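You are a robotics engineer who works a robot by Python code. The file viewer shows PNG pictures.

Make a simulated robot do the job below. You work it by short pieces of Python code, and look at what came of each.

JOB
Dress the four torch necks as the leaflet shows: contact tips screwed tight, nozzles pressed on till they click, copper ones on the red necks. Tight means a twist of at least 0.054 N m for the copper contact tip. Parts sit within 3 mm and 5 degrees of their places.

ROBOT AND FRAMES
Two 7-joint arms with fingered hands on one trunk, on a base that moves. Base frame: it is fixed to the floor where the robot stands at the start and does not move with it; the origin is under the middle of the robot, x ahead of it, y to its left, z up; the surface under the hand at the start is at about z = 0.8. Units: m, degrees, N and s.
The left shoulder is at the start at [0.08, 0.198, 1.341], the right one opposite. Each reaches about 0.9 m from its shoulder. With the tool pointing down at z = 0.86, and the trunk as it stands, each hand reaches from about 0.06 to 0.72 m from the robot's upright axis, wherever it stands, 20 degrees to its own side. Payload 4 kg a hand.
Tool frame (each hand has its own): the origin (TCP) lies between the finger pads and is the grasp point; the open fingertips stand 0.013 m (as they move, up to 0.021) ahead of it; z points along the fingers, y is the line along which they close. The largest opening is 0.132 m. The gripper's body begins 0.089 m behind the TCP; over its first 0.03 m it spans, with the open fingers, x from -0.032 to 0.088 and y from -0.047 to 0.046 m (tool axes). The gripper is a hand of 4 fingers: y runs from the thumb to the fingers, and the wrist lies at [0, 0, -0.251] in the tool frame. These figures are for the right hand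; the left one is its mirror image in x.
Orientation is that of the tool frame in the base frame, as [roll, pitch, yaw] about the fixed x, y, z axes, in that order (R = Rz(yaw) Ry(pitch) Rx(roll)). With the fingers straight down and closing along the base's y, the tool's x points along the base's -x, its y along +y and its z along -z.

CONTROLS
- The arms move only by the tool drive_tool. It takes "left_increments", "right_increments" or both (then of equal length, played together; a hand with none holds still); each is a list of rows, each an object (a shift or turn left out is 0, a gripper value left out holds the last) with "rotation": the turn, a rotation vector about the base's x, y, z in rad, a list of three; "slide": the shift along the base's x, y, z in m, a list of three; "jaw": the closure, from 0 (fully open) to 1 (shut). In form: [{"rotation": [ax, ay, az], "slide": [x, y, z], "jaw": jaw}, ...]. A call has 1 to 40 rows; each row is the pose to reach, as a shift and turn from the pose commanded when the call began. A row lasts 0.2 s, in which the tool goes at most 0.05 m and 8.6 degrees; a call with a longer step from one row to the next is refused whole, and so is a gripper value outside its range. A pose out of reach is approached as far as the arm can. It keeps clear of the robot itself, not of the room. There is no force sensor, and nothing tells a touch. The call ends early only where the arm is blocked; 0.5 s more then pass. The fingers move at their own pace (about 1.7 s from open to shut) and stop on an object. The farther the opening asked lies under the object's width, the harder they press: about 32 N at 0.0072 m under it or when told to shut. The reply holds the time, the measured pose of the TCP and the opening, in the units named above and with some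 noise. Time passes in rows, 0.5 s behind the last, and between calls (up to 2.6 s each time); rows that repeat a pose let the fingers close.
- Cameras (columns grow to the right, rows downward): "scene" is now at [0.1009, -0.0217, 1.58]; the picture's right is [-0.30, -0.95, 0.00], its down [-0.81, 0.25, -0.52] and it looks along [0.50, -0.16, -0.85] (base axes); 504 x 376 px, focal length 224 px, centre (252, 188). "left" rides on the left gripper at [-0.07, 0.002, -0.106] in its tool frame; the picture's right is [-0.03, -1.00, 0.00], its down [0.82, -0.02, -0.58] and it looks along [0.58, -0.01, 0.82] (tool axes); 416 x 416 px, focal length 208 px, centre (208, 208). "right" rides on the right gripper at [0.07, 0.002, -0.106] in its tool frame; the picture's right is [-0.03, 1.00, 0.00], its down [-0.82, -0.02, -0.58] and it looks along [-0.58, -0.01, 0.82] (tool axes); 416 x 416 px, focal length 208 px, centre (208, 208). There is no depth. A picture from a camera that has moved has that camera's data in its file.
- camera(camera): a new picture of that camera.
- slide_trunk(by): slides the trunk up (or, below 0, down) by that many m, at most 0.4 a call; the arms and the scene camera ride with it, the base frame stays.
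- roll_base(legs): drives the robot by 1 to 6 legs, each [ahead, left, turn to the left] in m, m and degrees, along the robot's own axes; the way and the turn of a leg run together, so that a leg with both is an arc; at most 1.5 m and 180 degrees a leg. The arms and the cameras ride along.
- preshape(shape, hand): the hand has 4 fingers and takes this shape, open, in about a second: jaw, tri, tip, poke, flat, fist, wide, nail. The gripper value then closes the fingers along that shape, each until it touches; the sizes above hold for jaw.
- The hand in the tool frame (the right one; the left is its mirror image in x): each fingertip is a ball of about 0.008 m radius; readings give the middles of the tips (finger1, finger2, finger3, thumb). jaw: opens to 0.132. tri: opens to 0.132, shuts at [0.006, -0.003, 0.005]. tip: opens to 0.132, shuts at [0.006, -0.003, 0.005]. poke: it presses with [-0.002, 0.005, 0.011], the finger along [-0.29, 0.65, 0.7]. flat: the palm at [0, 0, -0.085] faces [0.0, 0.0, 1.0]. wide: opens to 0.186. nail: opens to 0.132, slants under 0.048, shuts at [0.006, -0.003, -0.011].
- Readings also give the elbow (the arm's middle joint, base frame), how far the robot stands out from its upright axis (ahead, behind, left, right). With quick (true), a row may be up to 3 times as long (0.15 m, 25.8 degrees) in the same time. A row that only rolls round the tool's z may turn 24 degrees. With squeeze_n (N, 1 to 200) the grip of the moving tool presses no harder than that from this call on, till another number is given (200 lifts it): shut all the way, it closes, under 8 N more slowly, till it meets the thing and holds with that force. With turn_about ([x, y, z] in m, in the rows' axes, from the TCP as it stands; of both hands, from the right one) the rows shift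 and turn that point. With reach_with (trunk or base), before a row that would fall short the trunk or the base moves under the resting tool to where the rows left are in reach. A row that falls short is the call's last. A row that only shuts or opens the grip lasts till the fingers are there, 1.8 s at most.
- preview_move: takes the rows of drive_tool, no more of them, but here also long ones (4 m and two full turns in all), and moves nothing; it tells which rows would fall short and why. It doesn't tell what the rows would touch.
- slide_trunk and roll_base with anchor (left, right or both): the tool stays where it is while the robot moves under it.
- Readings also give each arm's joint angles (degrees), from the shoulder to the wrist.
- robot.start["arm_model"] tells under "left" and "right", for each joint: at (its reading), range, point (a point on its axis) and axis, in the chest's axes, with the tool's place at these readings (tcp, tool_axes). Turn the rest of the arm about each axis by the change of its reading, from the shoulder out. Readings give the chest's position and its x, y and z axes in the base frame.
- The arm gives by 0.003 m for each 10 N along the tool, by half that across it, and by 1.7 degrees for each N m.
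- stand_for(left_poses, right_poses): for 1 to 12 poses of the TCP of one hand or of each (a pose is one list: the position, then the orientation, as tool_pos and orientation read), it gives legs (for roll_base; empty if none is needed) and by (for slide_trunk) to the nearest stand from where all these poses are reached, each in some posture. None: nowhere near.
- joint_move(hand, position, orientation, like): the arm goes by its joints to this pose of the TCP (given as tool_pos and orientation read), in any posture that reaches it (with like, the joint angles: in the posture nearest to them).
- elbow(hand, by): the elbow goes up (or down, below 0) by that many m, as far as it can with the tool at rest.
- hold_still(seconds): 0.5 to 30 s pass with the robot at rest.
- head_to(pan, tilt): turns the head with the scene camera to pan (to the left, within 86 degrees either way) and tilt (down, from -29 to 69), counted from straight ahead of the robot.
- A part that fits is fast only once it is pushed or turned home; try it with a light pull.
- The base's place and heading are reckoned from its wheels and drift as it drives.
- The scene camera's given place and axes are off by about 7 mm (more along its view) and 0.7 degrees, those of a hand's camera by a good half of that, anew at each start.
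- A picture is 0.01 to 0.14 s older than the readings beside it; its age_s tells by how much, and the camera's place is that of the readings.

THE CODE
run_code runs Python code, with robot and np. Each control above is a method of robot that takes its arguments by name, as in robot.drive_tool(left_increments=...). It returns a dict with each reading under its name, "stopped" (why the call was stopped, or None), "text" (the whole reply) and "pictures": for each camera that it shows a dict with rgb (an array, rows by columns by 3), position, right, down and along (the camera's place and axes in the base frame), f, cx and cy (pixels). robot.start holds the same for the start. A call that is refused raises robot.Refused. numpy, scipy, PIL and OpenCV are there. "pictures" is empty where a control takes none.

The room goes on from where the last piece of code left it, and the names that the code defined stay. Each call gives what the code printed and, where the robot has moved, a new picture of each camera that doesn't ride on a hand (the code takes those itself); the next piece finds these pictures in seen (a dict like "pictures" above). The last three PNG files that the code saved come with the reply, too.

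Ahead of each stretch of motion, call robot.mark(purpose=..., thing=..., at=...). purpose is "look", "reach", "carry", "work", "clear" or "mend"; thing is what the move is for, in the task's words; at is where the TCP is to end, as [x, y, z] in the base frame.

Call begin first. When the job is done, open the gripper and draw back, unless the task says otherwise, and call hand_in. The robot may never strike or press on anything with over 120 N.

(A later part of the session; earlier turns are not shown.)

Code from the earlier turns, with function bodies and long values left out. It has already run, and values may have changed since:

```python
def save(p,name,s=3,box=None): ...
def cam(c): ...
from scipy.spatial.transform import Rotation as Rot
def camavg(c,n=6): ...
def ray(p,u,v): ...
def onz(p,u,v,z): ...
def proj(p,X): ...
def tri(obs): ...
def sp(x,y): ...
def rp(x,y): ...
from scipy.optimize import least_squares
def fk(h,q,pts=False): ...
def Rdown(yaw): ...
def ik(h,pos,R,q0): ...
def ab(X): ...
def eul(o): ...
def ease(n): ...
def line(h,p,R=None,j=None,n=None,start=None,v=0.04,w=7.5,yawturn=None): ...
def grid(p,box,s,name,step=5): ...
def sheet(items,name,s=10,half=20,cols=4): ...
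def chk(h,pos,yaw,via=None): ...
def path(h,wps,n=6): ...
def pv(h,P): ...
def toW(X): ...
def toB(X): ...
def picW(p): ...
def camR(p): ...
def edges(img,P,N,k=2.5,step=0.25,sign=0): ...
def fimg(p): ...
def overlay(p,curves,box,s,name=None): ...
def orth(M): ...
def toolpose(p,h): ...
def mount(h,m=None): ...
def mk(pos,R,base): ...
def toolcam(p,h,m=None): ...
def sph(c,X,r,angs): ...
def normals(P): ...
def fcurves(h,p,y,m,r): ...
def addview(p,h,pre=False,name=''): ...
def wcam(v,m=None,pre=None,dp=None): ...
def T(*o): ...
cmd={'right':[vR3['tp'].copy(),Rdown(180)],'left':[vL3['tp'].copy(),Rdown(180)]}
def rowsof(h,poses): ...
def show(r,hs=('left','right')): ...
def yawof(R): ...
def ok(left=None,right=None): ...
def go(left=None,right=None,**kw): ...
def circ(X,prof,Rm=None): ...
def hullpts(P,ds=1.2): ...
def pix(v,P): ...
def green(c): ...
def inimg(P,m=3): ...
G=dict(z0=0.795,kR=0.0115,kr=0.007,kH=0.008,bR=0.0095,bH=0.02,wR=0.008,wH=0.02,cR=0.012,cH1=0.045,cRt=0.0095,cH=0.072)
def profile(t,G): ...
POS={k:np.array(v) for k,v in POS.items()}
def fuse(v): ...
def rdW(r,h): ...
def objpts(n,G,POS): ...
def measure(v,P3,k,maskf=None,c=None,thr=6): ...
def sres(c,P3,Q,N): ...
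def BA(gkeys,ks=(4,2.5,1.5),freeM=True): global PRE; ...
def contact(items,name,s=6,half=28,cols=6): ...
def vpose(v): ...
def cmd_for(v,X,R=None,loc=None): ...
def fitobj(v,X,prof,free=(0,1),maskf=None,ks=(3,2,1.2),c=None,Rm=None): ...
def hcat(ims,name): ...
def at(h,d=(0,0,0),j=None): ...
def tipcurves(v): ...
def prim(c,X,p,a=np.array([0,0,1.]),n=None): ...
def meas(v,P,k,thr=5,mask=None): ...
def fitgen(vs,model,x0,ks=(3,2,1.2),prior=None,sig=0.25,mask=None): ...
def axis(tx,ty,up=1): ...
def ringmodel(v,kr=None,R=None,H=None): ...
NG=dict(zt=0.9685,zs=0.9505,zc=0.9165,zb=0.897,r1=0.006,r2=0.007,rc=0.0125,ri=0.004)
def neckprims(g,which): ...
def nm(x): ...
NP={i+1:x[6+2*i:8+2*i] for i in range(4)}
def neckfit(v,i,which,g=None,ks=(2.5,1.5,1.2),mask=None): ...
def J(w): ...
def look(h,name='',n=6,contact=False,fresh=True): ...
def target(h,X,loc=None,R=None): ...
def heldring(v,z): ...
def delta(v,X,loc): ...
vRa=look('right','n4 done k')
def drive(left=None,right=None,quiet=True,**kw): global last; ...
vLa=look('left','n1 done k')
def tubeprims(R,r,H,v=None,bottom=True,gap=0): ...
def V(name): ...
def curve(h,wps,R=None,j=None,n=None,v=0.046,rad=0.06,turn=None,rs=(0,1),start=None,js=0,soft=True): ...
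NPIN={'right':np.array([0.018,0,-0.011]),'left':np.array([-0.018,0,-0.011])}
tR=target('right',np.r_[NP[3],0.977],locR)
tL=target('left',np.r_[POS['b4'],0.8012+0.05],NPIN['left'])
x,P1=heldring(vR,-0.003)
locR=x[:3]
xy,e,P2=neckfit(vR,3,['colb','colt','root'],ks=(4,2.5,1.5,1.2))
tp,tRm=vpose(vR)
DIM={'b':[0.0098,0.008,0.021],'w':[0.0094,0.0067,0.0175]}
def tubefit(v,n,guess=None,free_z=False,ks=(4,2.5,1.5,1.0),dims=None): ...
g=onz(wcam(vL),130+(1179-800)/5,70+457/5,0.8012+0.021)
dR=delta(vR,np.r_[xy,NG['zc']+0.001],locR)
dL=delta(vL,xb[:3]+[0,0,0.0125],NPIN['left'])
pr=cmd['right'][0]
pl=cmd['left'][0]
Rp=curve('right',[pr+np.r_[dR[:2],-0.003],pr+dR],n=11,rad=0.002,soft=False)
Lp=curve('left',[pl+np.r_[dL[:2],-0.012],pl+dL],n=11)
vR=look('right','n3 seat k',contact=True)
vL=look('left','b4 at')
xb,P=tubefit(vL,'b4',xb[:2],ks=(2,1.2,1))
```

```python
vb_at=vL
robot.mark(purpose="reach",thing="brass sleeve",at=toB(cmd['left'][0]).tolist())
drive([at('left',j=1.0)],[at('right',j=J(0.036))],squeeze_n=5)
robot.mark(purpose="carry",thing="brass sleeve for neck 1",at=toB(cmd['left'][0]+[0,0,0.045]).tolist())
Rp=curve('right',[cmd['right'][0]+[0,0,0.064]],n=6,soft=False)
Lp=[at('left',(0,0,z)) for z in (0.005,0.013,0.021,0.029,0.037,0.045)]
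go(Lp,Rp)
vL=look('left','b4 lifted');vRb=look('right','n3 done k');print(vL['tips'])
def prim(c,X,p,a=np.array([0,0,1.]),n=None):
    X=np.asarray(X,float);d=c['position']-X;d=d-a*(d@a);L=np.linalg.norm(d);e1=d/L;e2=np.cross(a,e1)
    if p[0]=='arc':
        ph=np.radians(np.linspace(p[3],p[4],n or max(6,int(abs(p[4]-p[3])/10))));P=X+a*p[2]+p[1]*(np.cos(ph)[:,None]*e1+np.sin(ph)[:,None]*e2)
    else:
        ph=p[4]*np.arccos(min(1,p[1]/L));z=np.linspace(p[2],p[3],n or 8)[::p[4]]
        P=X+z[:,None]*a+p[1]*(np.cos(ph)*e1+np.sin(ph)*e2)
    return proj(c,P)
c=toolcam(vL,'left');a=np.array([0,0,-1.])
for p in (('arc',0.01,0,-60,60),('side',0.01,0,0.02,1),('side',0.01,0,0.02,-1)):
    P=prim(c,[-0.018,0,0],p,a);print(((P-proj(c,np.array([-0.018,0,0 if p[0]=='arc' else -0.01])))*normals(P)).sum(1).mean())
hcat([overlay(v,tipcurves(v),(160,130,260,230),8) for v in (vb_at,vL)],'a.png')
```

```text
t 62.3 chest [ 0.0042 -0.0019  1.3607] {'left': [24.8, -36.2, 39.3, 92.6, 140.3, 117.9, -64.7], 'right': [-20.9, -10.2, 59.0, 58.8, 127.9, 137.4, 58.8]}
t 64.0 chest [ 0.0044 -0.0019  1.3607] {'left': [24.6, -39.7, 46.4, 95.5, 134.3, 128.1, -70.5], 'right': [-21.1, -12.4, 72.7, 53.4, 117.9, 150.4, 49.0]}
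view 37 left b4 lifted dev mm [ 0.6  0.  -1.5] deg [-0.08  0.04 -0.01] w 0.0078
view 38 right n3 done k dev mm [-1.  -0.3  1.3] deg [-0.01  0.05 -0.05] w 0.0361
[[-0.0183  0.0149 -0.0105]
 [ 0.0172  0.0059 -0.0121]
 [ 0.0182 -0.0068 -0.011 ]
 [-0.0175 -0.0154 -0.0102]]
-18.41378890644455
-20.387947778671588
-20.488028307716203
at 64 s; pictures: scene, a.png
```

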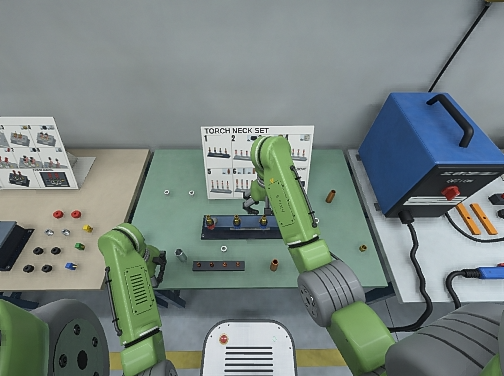

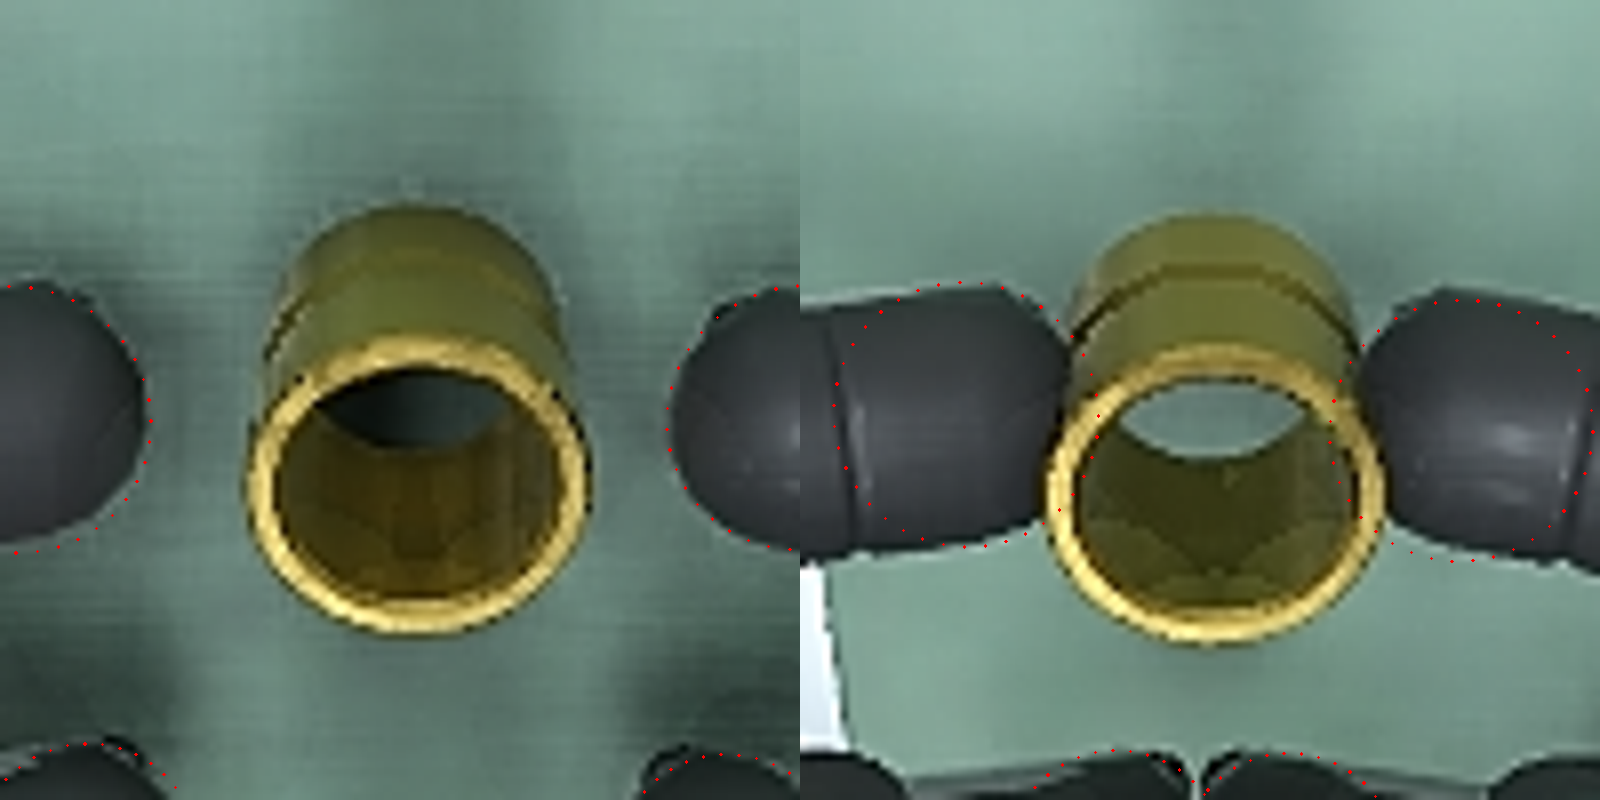

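```python
def meas(v,P,k,thr=5,mask=None,sign=0):
    N=-normals(P);o,s=edges(fimg(v),P,N,k,sign=sign);Q=P+N*o[:,None];w=(s>thr)&inimg(Q)
    if mask is not None: w&=mask(Q)
    return Q,N,w
def fitgen(vs,model,x0,ks=(3,2,1.2),prior=None,sig=0.25,mask=None):
    x=np.array(x0,float)
    for k in ks:
        E=[meas(t[0],t[1],k,mask=(mask(t[0]) if mask else None),sign=(t[2] if len(t)>2 else 0)) for t in model(x)]
        def f(x):
            out=[((t[1]-Q)*N).sum(1)[w]/sig for t,(Q,N,w) in zip(model(x),E)]
            if prior: out.append(np.ravel(prior(x)))
            return np.concatenate(out)
        s=least_squares(f,x,loss='soft_l1',x_scale=0.001);x=s.x
    C=np.linalg.pinv(s.jac.T@s.jac)
    return x,np.sqrt(np.diag(C)),float(np.sqrt(np.mean(s.fun**2))*sig),E
def tubeP(R,r,H,rt=None,Rt=None,t='b',thru=True):
    rt=rt or r;Rt=Rt or R
    L=[(('arc',rt,H,55,305),1),(('arc',Rt,H,-70,70),-1),(('arc',R,0,-60,60),0),(('arc',rt,H,-35,35),1 if t=='w' else 0)]
    if thru: L.append((('arc',r,0,150,210),0))
    if t=='w': L.append((('arc',Rt,H,125,235),-1))
    return L
def pts(m,x): return np.concatenate([t[1] for t in m(x)])
vs=[V('b4 hover'),V('b4 at')];cs=[wcam(v) for v in vs]
m=lambda x:[(v,prim(c,[x[0+2*i],x[1+2*i],x[4]],p),s) for i,(v,c) in enumerate(zip(vs,cs)) for p,s in tubeP(x[5],x[6],x[7],x[8],x[9])]
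x,sd,e,E=fitgen(None,m,[0.3138,0.3185,0.3135,0.3186,0.8012,0.0098,0.008,0.021,0.008,0.0098],ks=(1.5,1.2,1),prior=lambda x:np.r_[(x[4]-0.8012)/0.0004,(x[0:2]-x[2:4])/0.0005])
print(x*1000,sd*1000,e)
DIM['b']=list(x[5:10])
def heldtube(v,t,x0,sz=0.0006,ks=(3,1.5,1.0),st=0.05,quiet=False):
    c=toolcam(v,v['h']);D=DIM[t]
    m=lambda x:[(v,prim(c,x[:3],p,axis(x[3],x[4],-1)),s) for p,s in tubeP(*D,t=t)]
    x,sd,e,E=fitgen(None,m,np.r_[x0[:3],0,0] if len(x0)==3 else x0,ks=ks,prior=lambda x:np.r_[x[3:5]/st,(x[2]-x0[2])/sz])
    if not quiet: print(t,'in tool',(x[:3]*1000).round(2),'tilt deg',np.degrees(x[3:5]).round(1),'rms',round(e,2))
    return x,pts(m,x)
x1,P0=heldtube(vb_at,'b',[-0.018,0,0.0015])
x,P1=heldtube(vL,'b',[-0.018,0,0.0015])
hcat([overlay(vb_at,[P0],(180,140,245,220),10),overlay(vL,[P1],(180,140,245,220),10)],'a.png')
```

```text
[313.8337 317.8356 313.5451 318.1478 801.2393   9.951    8.1584  19.5975   8.45     9.7602] [0.0384 0.2055 0.0345 0.262  0.3859 0.1549 0.2025 0.3821 0.0454 0.0607] 0.2335249293985118
b in tool [-17.51  -0.48   1.33] tilt deg [0.  0.5] rms 0.25
b in tool [-16.9   -0.15   1.24] tilt deg [-0.1 -0. ] rms 0.27
at 64 s; pictures: a.png
```

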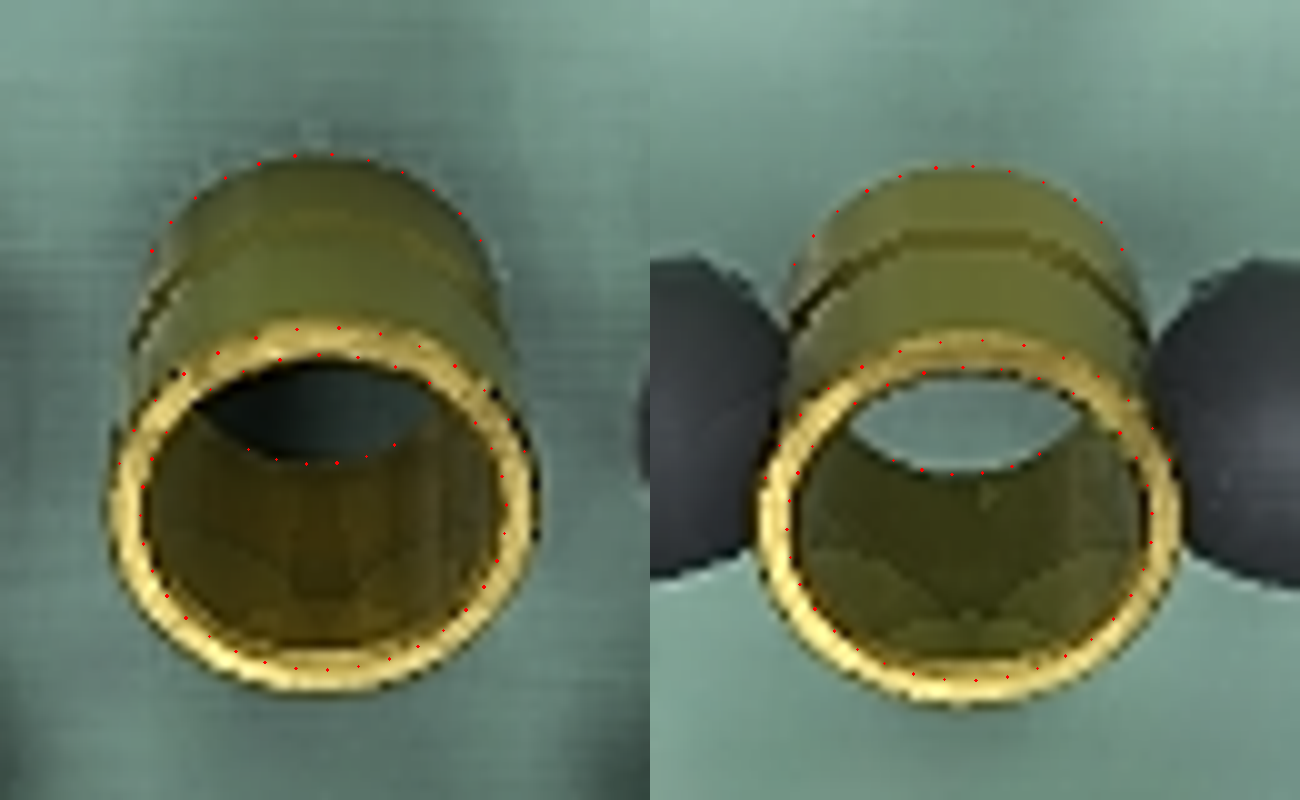

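```python
c=toolcam(vRa,'right')
for n,(px,py) in dict(kn=(940,531),knout=(1017,555),d=(757,440),dout=(802,440)).items():
    d=ray(c,px/2.5,py/2.5);print(n,c['position']+d*(0.028-c['position'][0])/d[0])
locL=x[:3]
tL=target('left',np.r_[NP[1],0.976],locL)
tR=target('right',np.r_[POS['b3'],0.8012+0.05],NPIN['right'])
Rp=curve('right',[(0.44,-0.14,0.99),(0.412,-0.229,0.95),tR],n=21,j=J(0.031),rad=0.05)
pl=cmd['left'][0]
for via in ([pl+[0.005,0,0.06],(0.42,0.22,0.985)],[pl+[0.005,0,0.06],(0.44,0.28,0.95),(0.46,0.2,0.99)]):
    Lp=curve('left',via+[np.r_[tL[:2],0.992],tL],n=21,rad=[0.05]*len(via)+[0.01])
    g=ok(Lp,Rp);print(via,g)
    if g: break
print(np.c_[np.array([p for p,_,_ in Lp]),np.array([p for p,_,_ in Rp])].round(3))
```

```text
kn [ 0.028   0.0603 -0.0512]
knout [ 0.028   0.0665 -0.0564]
d [ 0.028   0.046  -0.0239]
dout [ 0.028   0.0538 -0.0241]
[array([0.3186, 0.3012, 0.9072]), (0.42, 0.22, 0.985)] True
[[ 0.314  0.301  0.852  0.477 -0.053  0.982]
 [ 0.315  0.301  0.863  0.473 -0.063  0.983]
 [ 0.318  0.3    0.88   0.467 -0.077  0.984]
 [ 0.325  0.295  0.899  0.459 -0.095  0.986]
 [ 0.337  0.287  0.918  0.451 -0.115  0.986]
 [ 0.352  0.274  0.933  0.442 -0.137  0.984]
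 [ 0.37   0.26   0.947  0.434 -0.16   0.979]
 [ 0.388  0.246  0.96   0.427 -0.181  0.971]
 [ 0.404  0.23   0.972  0.421 -0.201  0.96 ]
 [ 0.418  0.212  0.98   0.416 -0.217  0.944]
 [ 0.428  0.193  0.986  0.413 -0.225  0.926]
 [ 0.436  0.174  0.988  0.412 -0.229  0.907]
 [ 0.442  0.158  0.989  0.412 -0.229  0.891]
 [ 0.447  0.144  0.99   0.413 -0.229  0.877]
 [ 0.451  0.132  0.991  0.413 -0.229  0.865]
 [ 0.454  0.123  0.991  0.413 -0.229  0.856]
 [ 0.456  0.117  0.988  0.413 -0.229  0.85 ]
 [ 0.456  0.116  0.983  0.413 -0.229  0.845]
 [ 0.456  0.116  0.98   0.413 -0.229  0.842]
 [ 0.456  0.116  0.978  0.413 -0.229  0.841]
 [ 0.456  0.116  0.977  0.413 -0.229  0.84 ]]
at 64 s; pictures: scene
```

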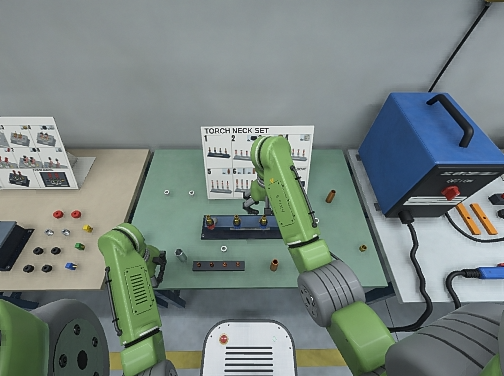

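```python
robot.mark(purpose="carry",thing="brass sleeve onto neck 1",at=toB(tL).tolist())
go(Lp,Rp)
vL=look('left','n1 hover b');vR=look('right','b3 hover')
NG.update(zk=0.9283,rk=0.013)
def neckP(stage,g=None):
    g=g or NG
    L=[(('arc',g['rc'],g['zb'],-65,65),0)]
    if stage>=1: L+=[(('arc',g['rk'],g['zc'],-70,70),1),(('side',g['rk'],g['zc']+0.001,g['zk'],1),0),(('side',g['rk'],g['zc']+0.001,g['zk'],-1),0)]
    return L
def neckfit2(v,i,stage,ks=(3,1.5,1.2),extra=None,quiet=False):
    c=wcam(v);L=neckP(stage)+(extra or [])
    m=lambda x:[(v,prim(c,np.r_[x,0],p),s) for p,s in L]
    x,sd,e,E=fitgen(None,m,NP[i],ks=ks);tp,tRm=vpose(v)
    if not quiet: print('neck',i,(x*1000).round(2),'vs',((x-NP[i])*1000).round(2),'rms',round(e,2),'in tool',(tRm.T@(np.r_[x,NG['zt']]-tp)*1000).round(2))
    return x,pts(m,x)
def tablefit(v,n,guess=None,ks=(4,2,1.2)):
    c=wcam(v);D=DIM[n[0]]
    m=lambda x:[(v,prim(c,x,p),s) for p,s in tubeP(*D,t=n[0],thru=False)]
    x,sd,e,E=fitgen(None,m,np.r_[POS[n] if guess is None else guess,G['z0']],ks=ks,prior=lambda x:(x[2]-G['z0'])/0.0001)
    tp,tRm=vpose(v);print(n,(x*1000).round(1),'rms',round(e,2),'in tool',(tRm.T@(x[:3]-tp)*1000).round(1))
    return x,pts(m,x)
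x,P1=heldtube(vL,'b',x);locL=x[:3]
xy,P2=neckfit2(vL,1,1)
xb,P3=tablefit(vR,'b3')
hcat([overlay(vL,[P1,P2],(160,100,260,220),8),overlay(vR,[P3],(160,100,260,220),8)],'a.png')
```

```text
t 68.7 chest [ 0.0035 -0.0036  1.3606] {'left': [-12.0, -19.1, 67.1, 69.8, 106.7, 163.1, -61.5], 'right': [5.0, -31.0, 57.8, 71.4, 138.2, 121.6, 43.2]}
view 39 left n1 hover b dev mm [ 0.9 -0.3 -1.3] deg [-0.06  0.05  0.02] w 0.0076
view 40 right b3 hover dev mm [-1.4 -0.5  0.4] deg [-0.05  0.11 -0.04] w 0.0301
b in tool [-17.17   0.05   1.18] tilt deg [ 0.7 -0. ] rms 0.25
neck 1 [456.33 132.26] vs [0.65 0.12] rms 0.24 in tool [-17.21  -0.26   8.79]
b3 [ 394.3 -229.   801.1] rms 0.51 in tool [16.9  0.3 39.4]
at 69 s; pictures: scene, a.png
```

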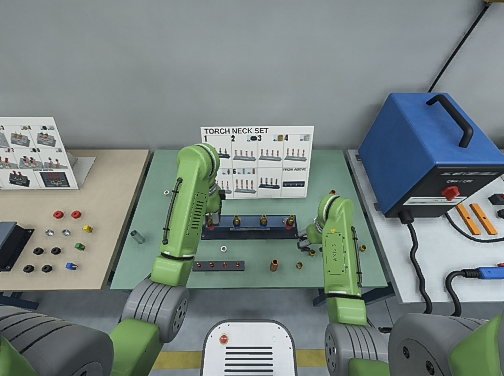

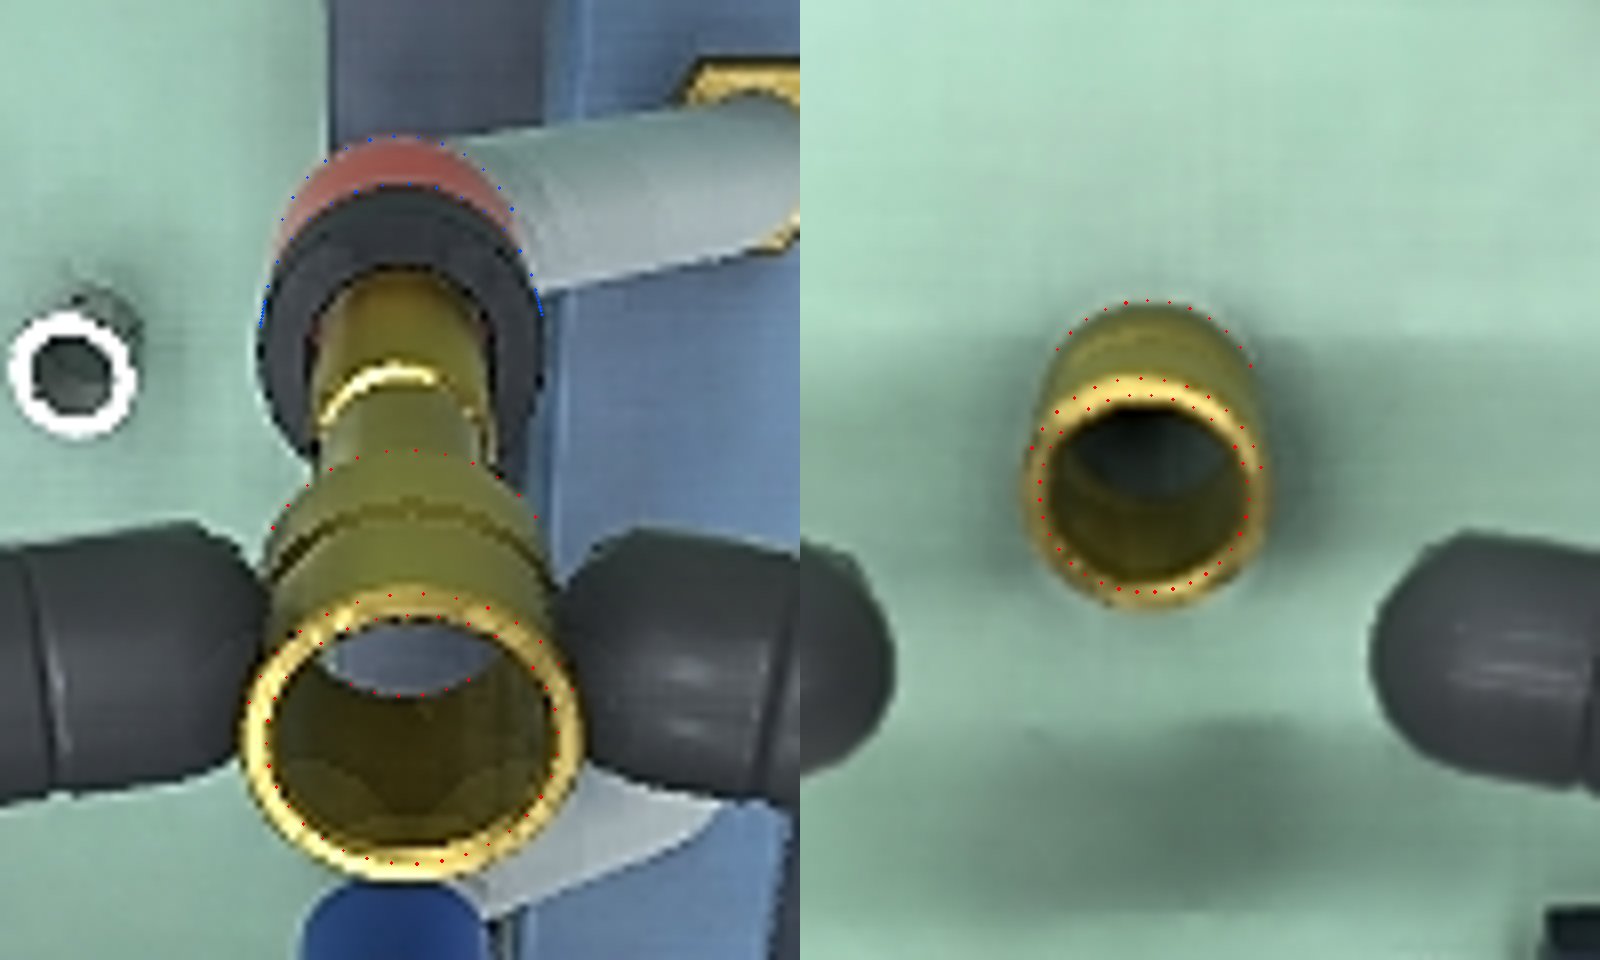

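```python
def neckP(stage,g=None):
    g=g or NG
    L=[(('arc',g['rc'],g['zb'],-70,70),0)]
    if stage==1: L+=[(('side',g['r2'],g['zk']+0.004,g['zs']-0.004,s),0) for s in (1,-1)]
    return L
xy2,P2=neckfit2(vL,1,1);xy=(xy+xy2)/2
def insert_and_reach(hi,vi,xy,loc,zbot,hg=None,vg=None,Xg=None,thing='',n=11):
    P={}
    d=delta(vi,np.r_[xy,zbot],loc);p=cmd[hi][0];print('insert d',(d*1000).round(1))
    P[hi]=curve(hi,[p+np.r_[d[:2],-0.0025],p+d],n=n,rad=0.002,soft=False)
    robot.mark(purpose="carry",thing=thing,at=toB(p+d).tolist())
    if hg:
        d=delta(vg,Xg,NPIN[hg]);p=cmd[hg][0];print('reach d',(d*1000).round(1))
        P[hg]=curve(hg,[p+np.r_[d[:2],-0.012],p+d],n=n)
    go(**P)
insert_and_reach('left',vL,xy,locL,NG['zk']+0.001,'right',vR,xb+[-0.0004,0,0.0125],'brass sleeve onto neck 1')
vL=look('left','n1 seat b',contact=True);vR=look('right','b3 at')
x,P1=heldtube(vL,'b',x)
xb,P3=tablefit(vR,'b3',xb[:2])
hcat([overlay(vL,[P1],(160,120,260,240),8),overlay(vR,[P3],(160,120,260,240),8)],'a.png')
```

```text
neck 1 [456.29 132.12] vs [ 0.61 -0.03] rms 0.53 in tool [-17.06  -0.22   8.79]
insert d [  0.3  -0.  -46. ]
reach d [  0.6   0.3 -37.9]
t 71.0 chest [ 0.0031 -0.0036  1.3606] {'left': [-12.0, -14.0, 51.2, 77.9, 114.8, 154.1, -53.5], 'right': [4.9, -27.4, 51.3, 69.2, 142.5, 113.9, 47.5]}
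view 41 left n1 seat b dev mm [0.2 0.6 1. ] deg [-0.   -0.03  0.06] w 0.0076
view 42 right b3 at dev mm [-0.8  0.3  0.4] deg [-0.03  0.04  0.01] w 0.0301
b in tool [-17.03   0.09   0.87] tilt deg [-0.6 -0.2] rms 0.38
b3 [ 394.1 -228.4  801.2] rms 0.51 in tool [18.   0.2  1.4]
at 71 s; pictures: scene, a.png
```

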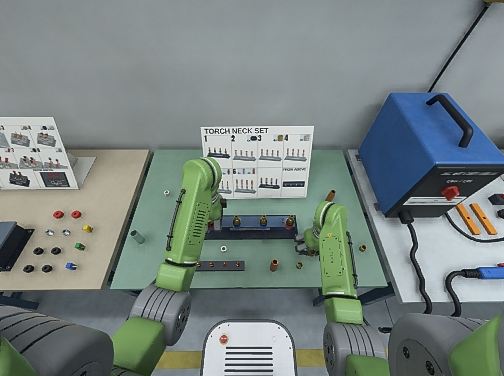

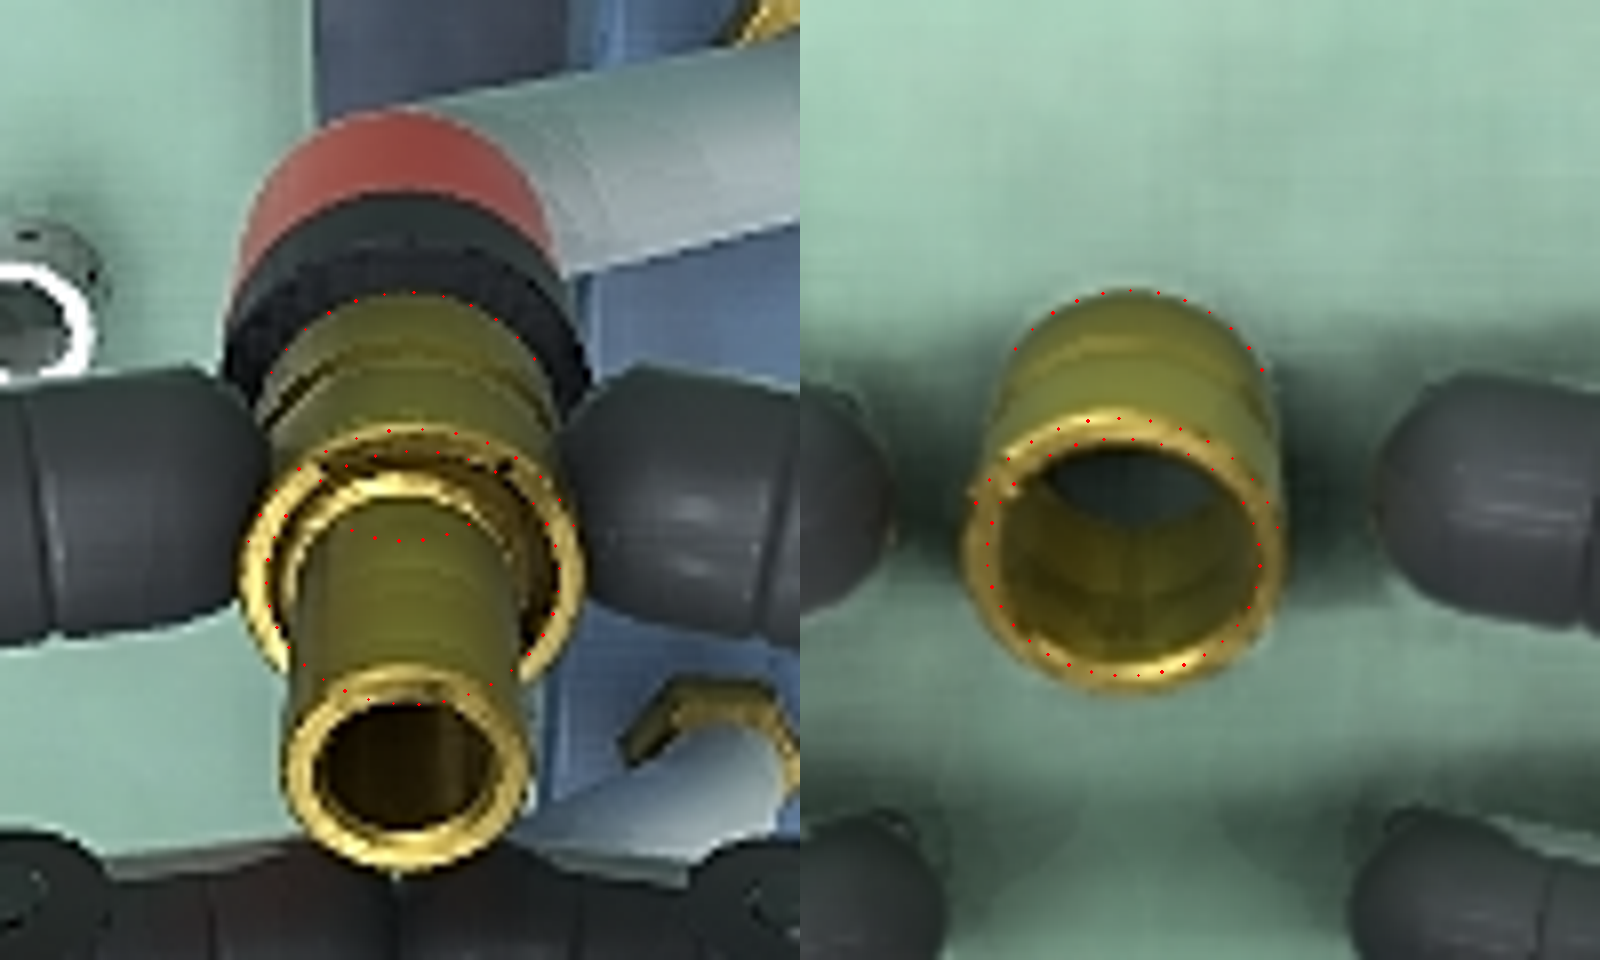

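```python
def swap(ho,wo,hg,thing,up=0.056,sq=5):
    """ho opens to wo and rises, hg pinches and lifts"""
    P={}
    if ho: P[ho]=[at(ho,j=J(wo))]
    if hg:
        P[hg]=[at(hg,j=1.0)];robot.mark(purpose="reach",thing=thing,at=toB(cmd[hg][0]).tolist())
    else: robot.mark(purpose="clear",thing=thing,at=toB(cmd[ho][0]+[0,0,up]).tolist())
    drive(**P,**({'squeeze_n':sq} if hg else {}))
    P={}
    if ho: P[ho]=curve(ho,[cmd[ho][0]+[0,0,up]],n=6,soft=False)
    if hg:
        P[hg]=[at(hg,(0,0,z)) for z in (0.005,0.013,0.021,0.029,0.037,0.045)]
        robot.mark(purpose="carry",thing=thing,at=toB(cmd[hg][0]+[0,0,0.045]).tolist())
    go(**P)
swap('left',0.031,'right','brass sleeve for neck 2',up=0.052)
vR=look('right','b3 lifted');vLb=look('left','n1 done b')
x,P1=heldtube(vR,'b',[0.018,0,0.0014]);locR=x[:3]
hcat([grid(vLb,(160,100,260,220),8,None),overlay(vR,[P1],(160,120,260,240),8)],'a.png')
print('card corner',onz(wcam(vLa),903/2.5,173/2.5,0.803),onz(wcam(vRa),375/2.5,558/2.5,0.803))
tR=target('right',np.r_[NP[2],0.976],locR)
tL=target('left',np.r_[POS['w2'],0.8012+0.048],NPIN['left'])
pr=cmd['right'][0]
Rp=curve('right',[pr+[-0.005,0,0.12],(0.42,-0.10,0.995),np.r_[tR[:2],0.992],tR],n=22,rad=[0.06,0.06,0.01])
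Lp=curve('left',[(0.52,0.21,0.985),np.r_[tL[:2],0.91],tL],n=22,j=J(0.030))
print(ok(Lp,Rp))
print(np.c_[np.array([p for p,_,_ in Lp]),np.array([p for p,_,_ in Rp])].round(3))
for n in ('w2','w1'):
    t=target('left',np.r_[POS[n],0.8012+0.010],NPIN['left'])
    print(n,ok(curve('left',[(0.52,0.21,0.985),np.r_[t[:2],0.91],t],n=22)))
```

```text
t 73.3 chest [ 0.0036 -0.0036  1.3606] {'left': [-12.0, -14.0, 51.0, 78.0, 114.9, 154.0, -53.4], 'right': [5.0, -27.5, 51.2, 69.2, 142.5, 113.8, 47.6]}
t 75.6 chest [ 0.0034 -0.0036  1.3606] {'left': [-11.8, -19.7, 69.7, 68.1, 105.6, 164.2, -62.8], 'right': [5.0, -30.9, 58.1, 72.0, 137.3, 123.2, 42.3]}
view 43 right b3 lifted dev mm [-0.4 -1.4 -0.8] deg [0.   0.03 0.01] w 0.0061
view 44 left n1 done b dev mm [0.9 1.  0. ] deg [-0.02  0.05  0.  ] w 0.0303
b in tool [16.94  1.11  1.68] tilt deg [ 1.5 -1.9] rms 0.33
card corner [0.6267 0.1758 0.803 ] [ 0.6392 -0.243   0.803 ]
True
[[ 0.459  0.12   0.983  0.413 -0.228  0.852]
 [ 0.465  0.128  0.983  0.413 -0.228  0.865]
 [ 0.473  0.141  0.984  0.412 -0.228  0.884]
 [ 0.484  0.157  0.984  0.411 -0.228  0.908]
 [ 0.497  0.175  0.984  0.41  -0.224  0.935]
 [ 0.514  0.192  0.981  0.411 -0.209  0.96 ]
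 [ 0.533  0.205  0.974  0.413 -0.183  0.976]
 [ 0.554  0.215  0.965  0.415 -0.153  0.983]
 [ 0.575  0.22   0.953  0.419 -0.123  0.989]
 [ 0.595  0.224  0.942  0.426 -0.095  0.992]
 [ 0.614  0.228  0.93   0.433 -0.068  0.994]
 [ 0.628  0.231  0.916  0.442 -0.044  0.994]
 [ 0.638  0.233  0.901  0.45  -0.023  0.993]
 [ 0.645  0.234  0.886  0.457 -0.005  0.993]
 [ 0.648  0.234  0.873  0.463  0.011  0.993]
 [ 0.65   0.235  0.863  0.468  0.023  0.992]
 [ 0.65   0.235  0.854  0.471  0.033  0.992]
 [ 0.65   0.235  0.848  0.474  0.039  0.989]
 [ 0.65   0.235  0.843  0.475  0.041  0.984]
 [ 0.65   0.235  0.841  0.475  0.041  0.98 ]
 [ 0.65   0.235  0.839  0.475  0.041  0.978]
 [ 0.65   0.235  0.838  0.475  0.041  0.977]]
w2 True
left hand would fall short: row 18, 19, 20, 21, 22 (row 18: the arm is stretched; short by 0.009 m and 0.0 degrees; the last pose is in reach with the trunk moved by -0.05 m; with reach_with the robot looks for a place from which the rows are in reach)
left fingertips at the last pose, as now bent (base frame): [[0.824, 0.153, 0.81], [0.812, 0.119, 0.811], [0.855, 0.104, 0.811], [0.868, 0.137, 0.811]]
w1 False
at 76 s; pictures: scene, a.png
```

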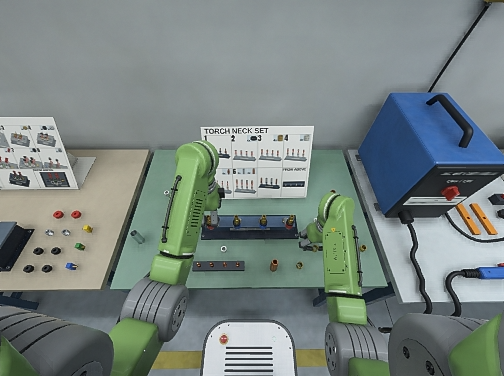

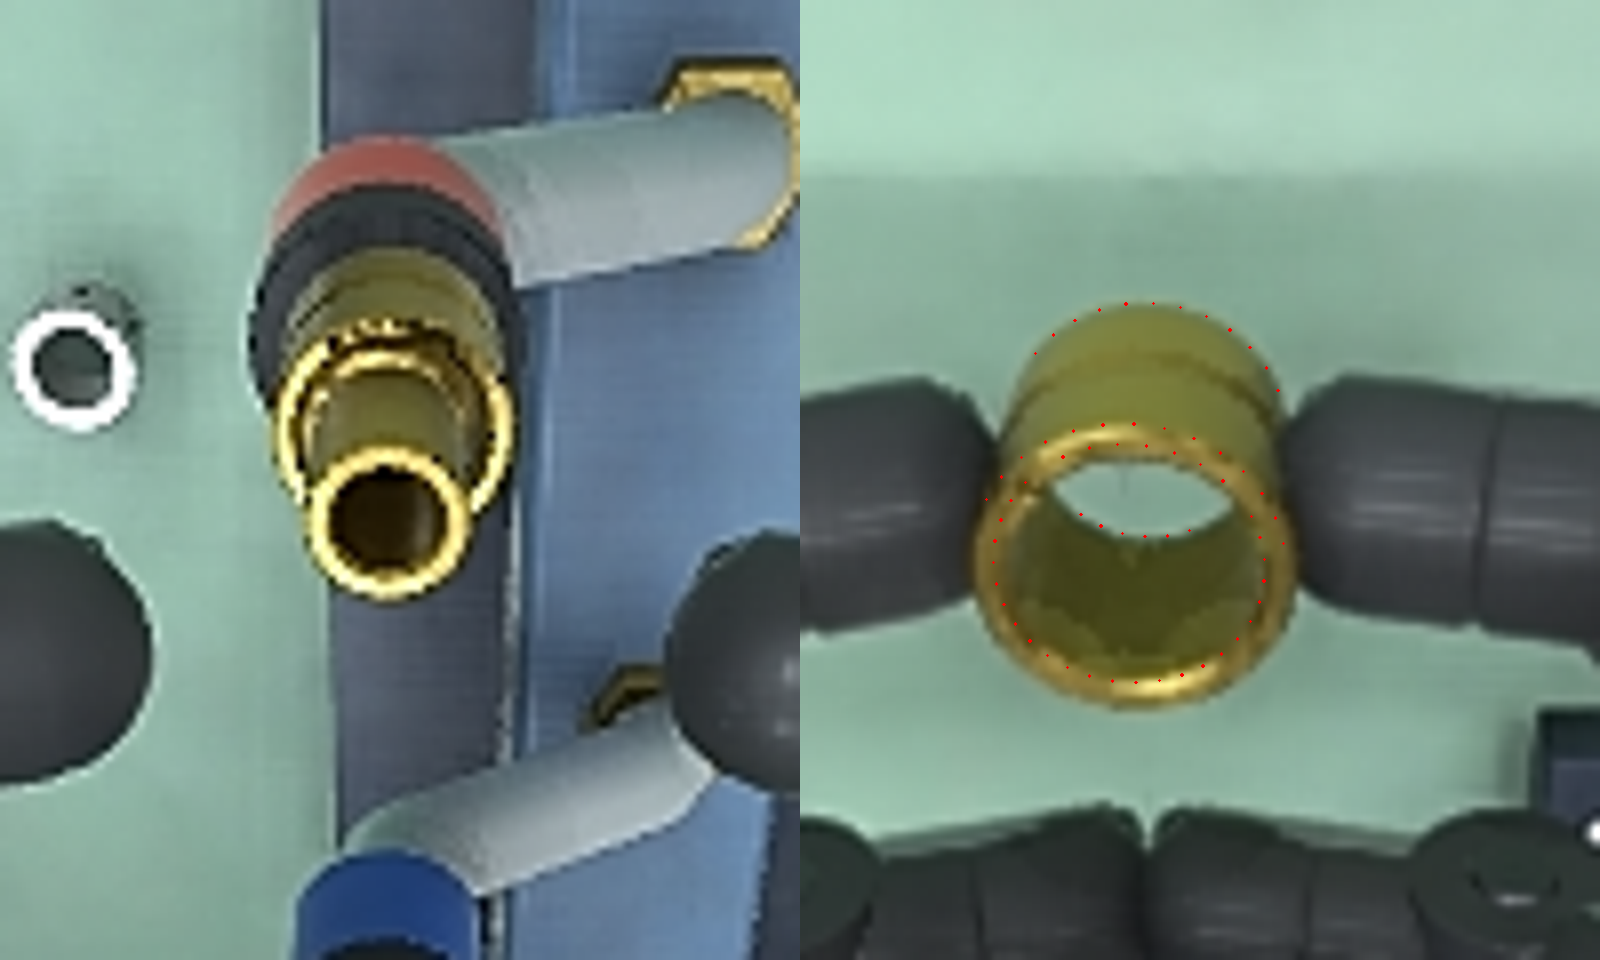

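```python
def silP(R,r,H): return [(('arc',R,0,-65,65),0),(('arc',R,H,115,245),0),(('arc',r,H,-38,38),0),(('arc',r,0,142,218),0)]
vs=[V('b4 lifted'),V('b3 lifted')]
m=lambda x:[(v,prim(toolcam(v,v['h']),x[3*i:3*i+3],p,axis(0,0,-1)),s) for i,v in enumerate(vs) for p,s in silP(*x[6:9])]
x,sd,e,E=fitgen(None,m,[-0.017,0,0.0013,0.017,0.001,0.0015,0.01,0.008,0.02],ks=(2,1.2,1),prior=lambda x:np.r_[(x[2]-0.0014)/0.0005,(x[5]-0.0014)/0.0005])
print(x*1000,sd*1000,e);SIL={'b':list(x[6:9])}
def heldsil(v,t,x0,sz=0.0006,ks=(2,1.2,1.0),st=0.04,use=(0,1,2,3)):
    c=toolcam(v,v['h']);L=[silP(*SIL[t])[i] for i in use]
    m=lambda x:[(v,prim(c,x[:3],p,axis(x[3],x[4],-1)),s) for p,s in L]
    x0=np.r_[x0[:3],0,0] if len(x0)==3 else np.array(x0)
    x,sd,e,E=fitgen(None,m,x0,ks=ks,prior=lambda x:np.r_[(x[3:5]-x0[3:5])/st,(x[2]-x0[2])/sz])
    print(t,'in tool',(x[:3]*1000).round(2),'tilt deg',np.degrees(x[3:5]).round(1),'rms',round(e,2))
    return x,pts(m,x)
xR,P1=heldsil(vR,'b',[0.017,0.001,0.0014]);locR=xR[:3]
tR=target('right',np.r_[NP[2],0.976],locR)
Rp=curve('right',[pr+[-0.005,0,0.125],(0.42,-0.11,0.995),np.r_[tR[:2],0.992],tR],n=22,rad=[0.06,0.06,0.01])
robot.mark(purpose="carry",thing="brass sleeve onto neck 2",at=toB(tR).tolist())
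go(Lp,Rp)
vR=look('right','n2 hover b');vLw=look('left','w2 hover')
x2,P1=heldsil(vR,'b',xR,use=(1,2,3),st=0.01)
xy,P2=neckfit2(vR,2,1)
hcat([overlay(vR,[P1,P2],(160,100,260,220),8),grid(vLw,(160,100,260,220),8,None)],'a.png')
save(vLw,'l.png',2.5);save(vR,'r.png',2.5)
```

```text
[-16.2679  -0.2013   2.2511  17.0736   0.9928   0.6796  10.1968   7.9846  18.8837] [0.458  0.0616 0.8859 0.4639 0.0719 0.9167 0.1311 0.1168 0.3619] 0.2384431444911009
b in tool [17.12  1.08  0.6 ] tilt deg [-0.3 -0.8] rms 0.15
t 81.2 chest [ 0.0063 -0.0023  1.3619] {'left': [4.0, 44.0, 5.0, 35.3, 148.6, 101.5, -35.7], 'right': [-31.9, 1.1, 56.8, 56.6, 116.2, 152.3, 58.2]}
view 45 right n2 hover b dev mm [-1.   0.6 -0.4] deg [-0.04  0.04 -0.  ] w 0.0062
view 46 left w2 hover dev mm [0.6 0.7 0.9] deg [-0.12 -0.03  0.03] w 0.0307
b in tool [16.62  0.92  0.87] tilt deg [ 0.5 -0.6] rms 0.24
neck 2 [456.91  41.78] vs [ 0.03 -0.27] rms 0.49 in tool [16.48  0.48  8.72]
at 81 s; pictures: scene, a.png, l.png, r.png
```

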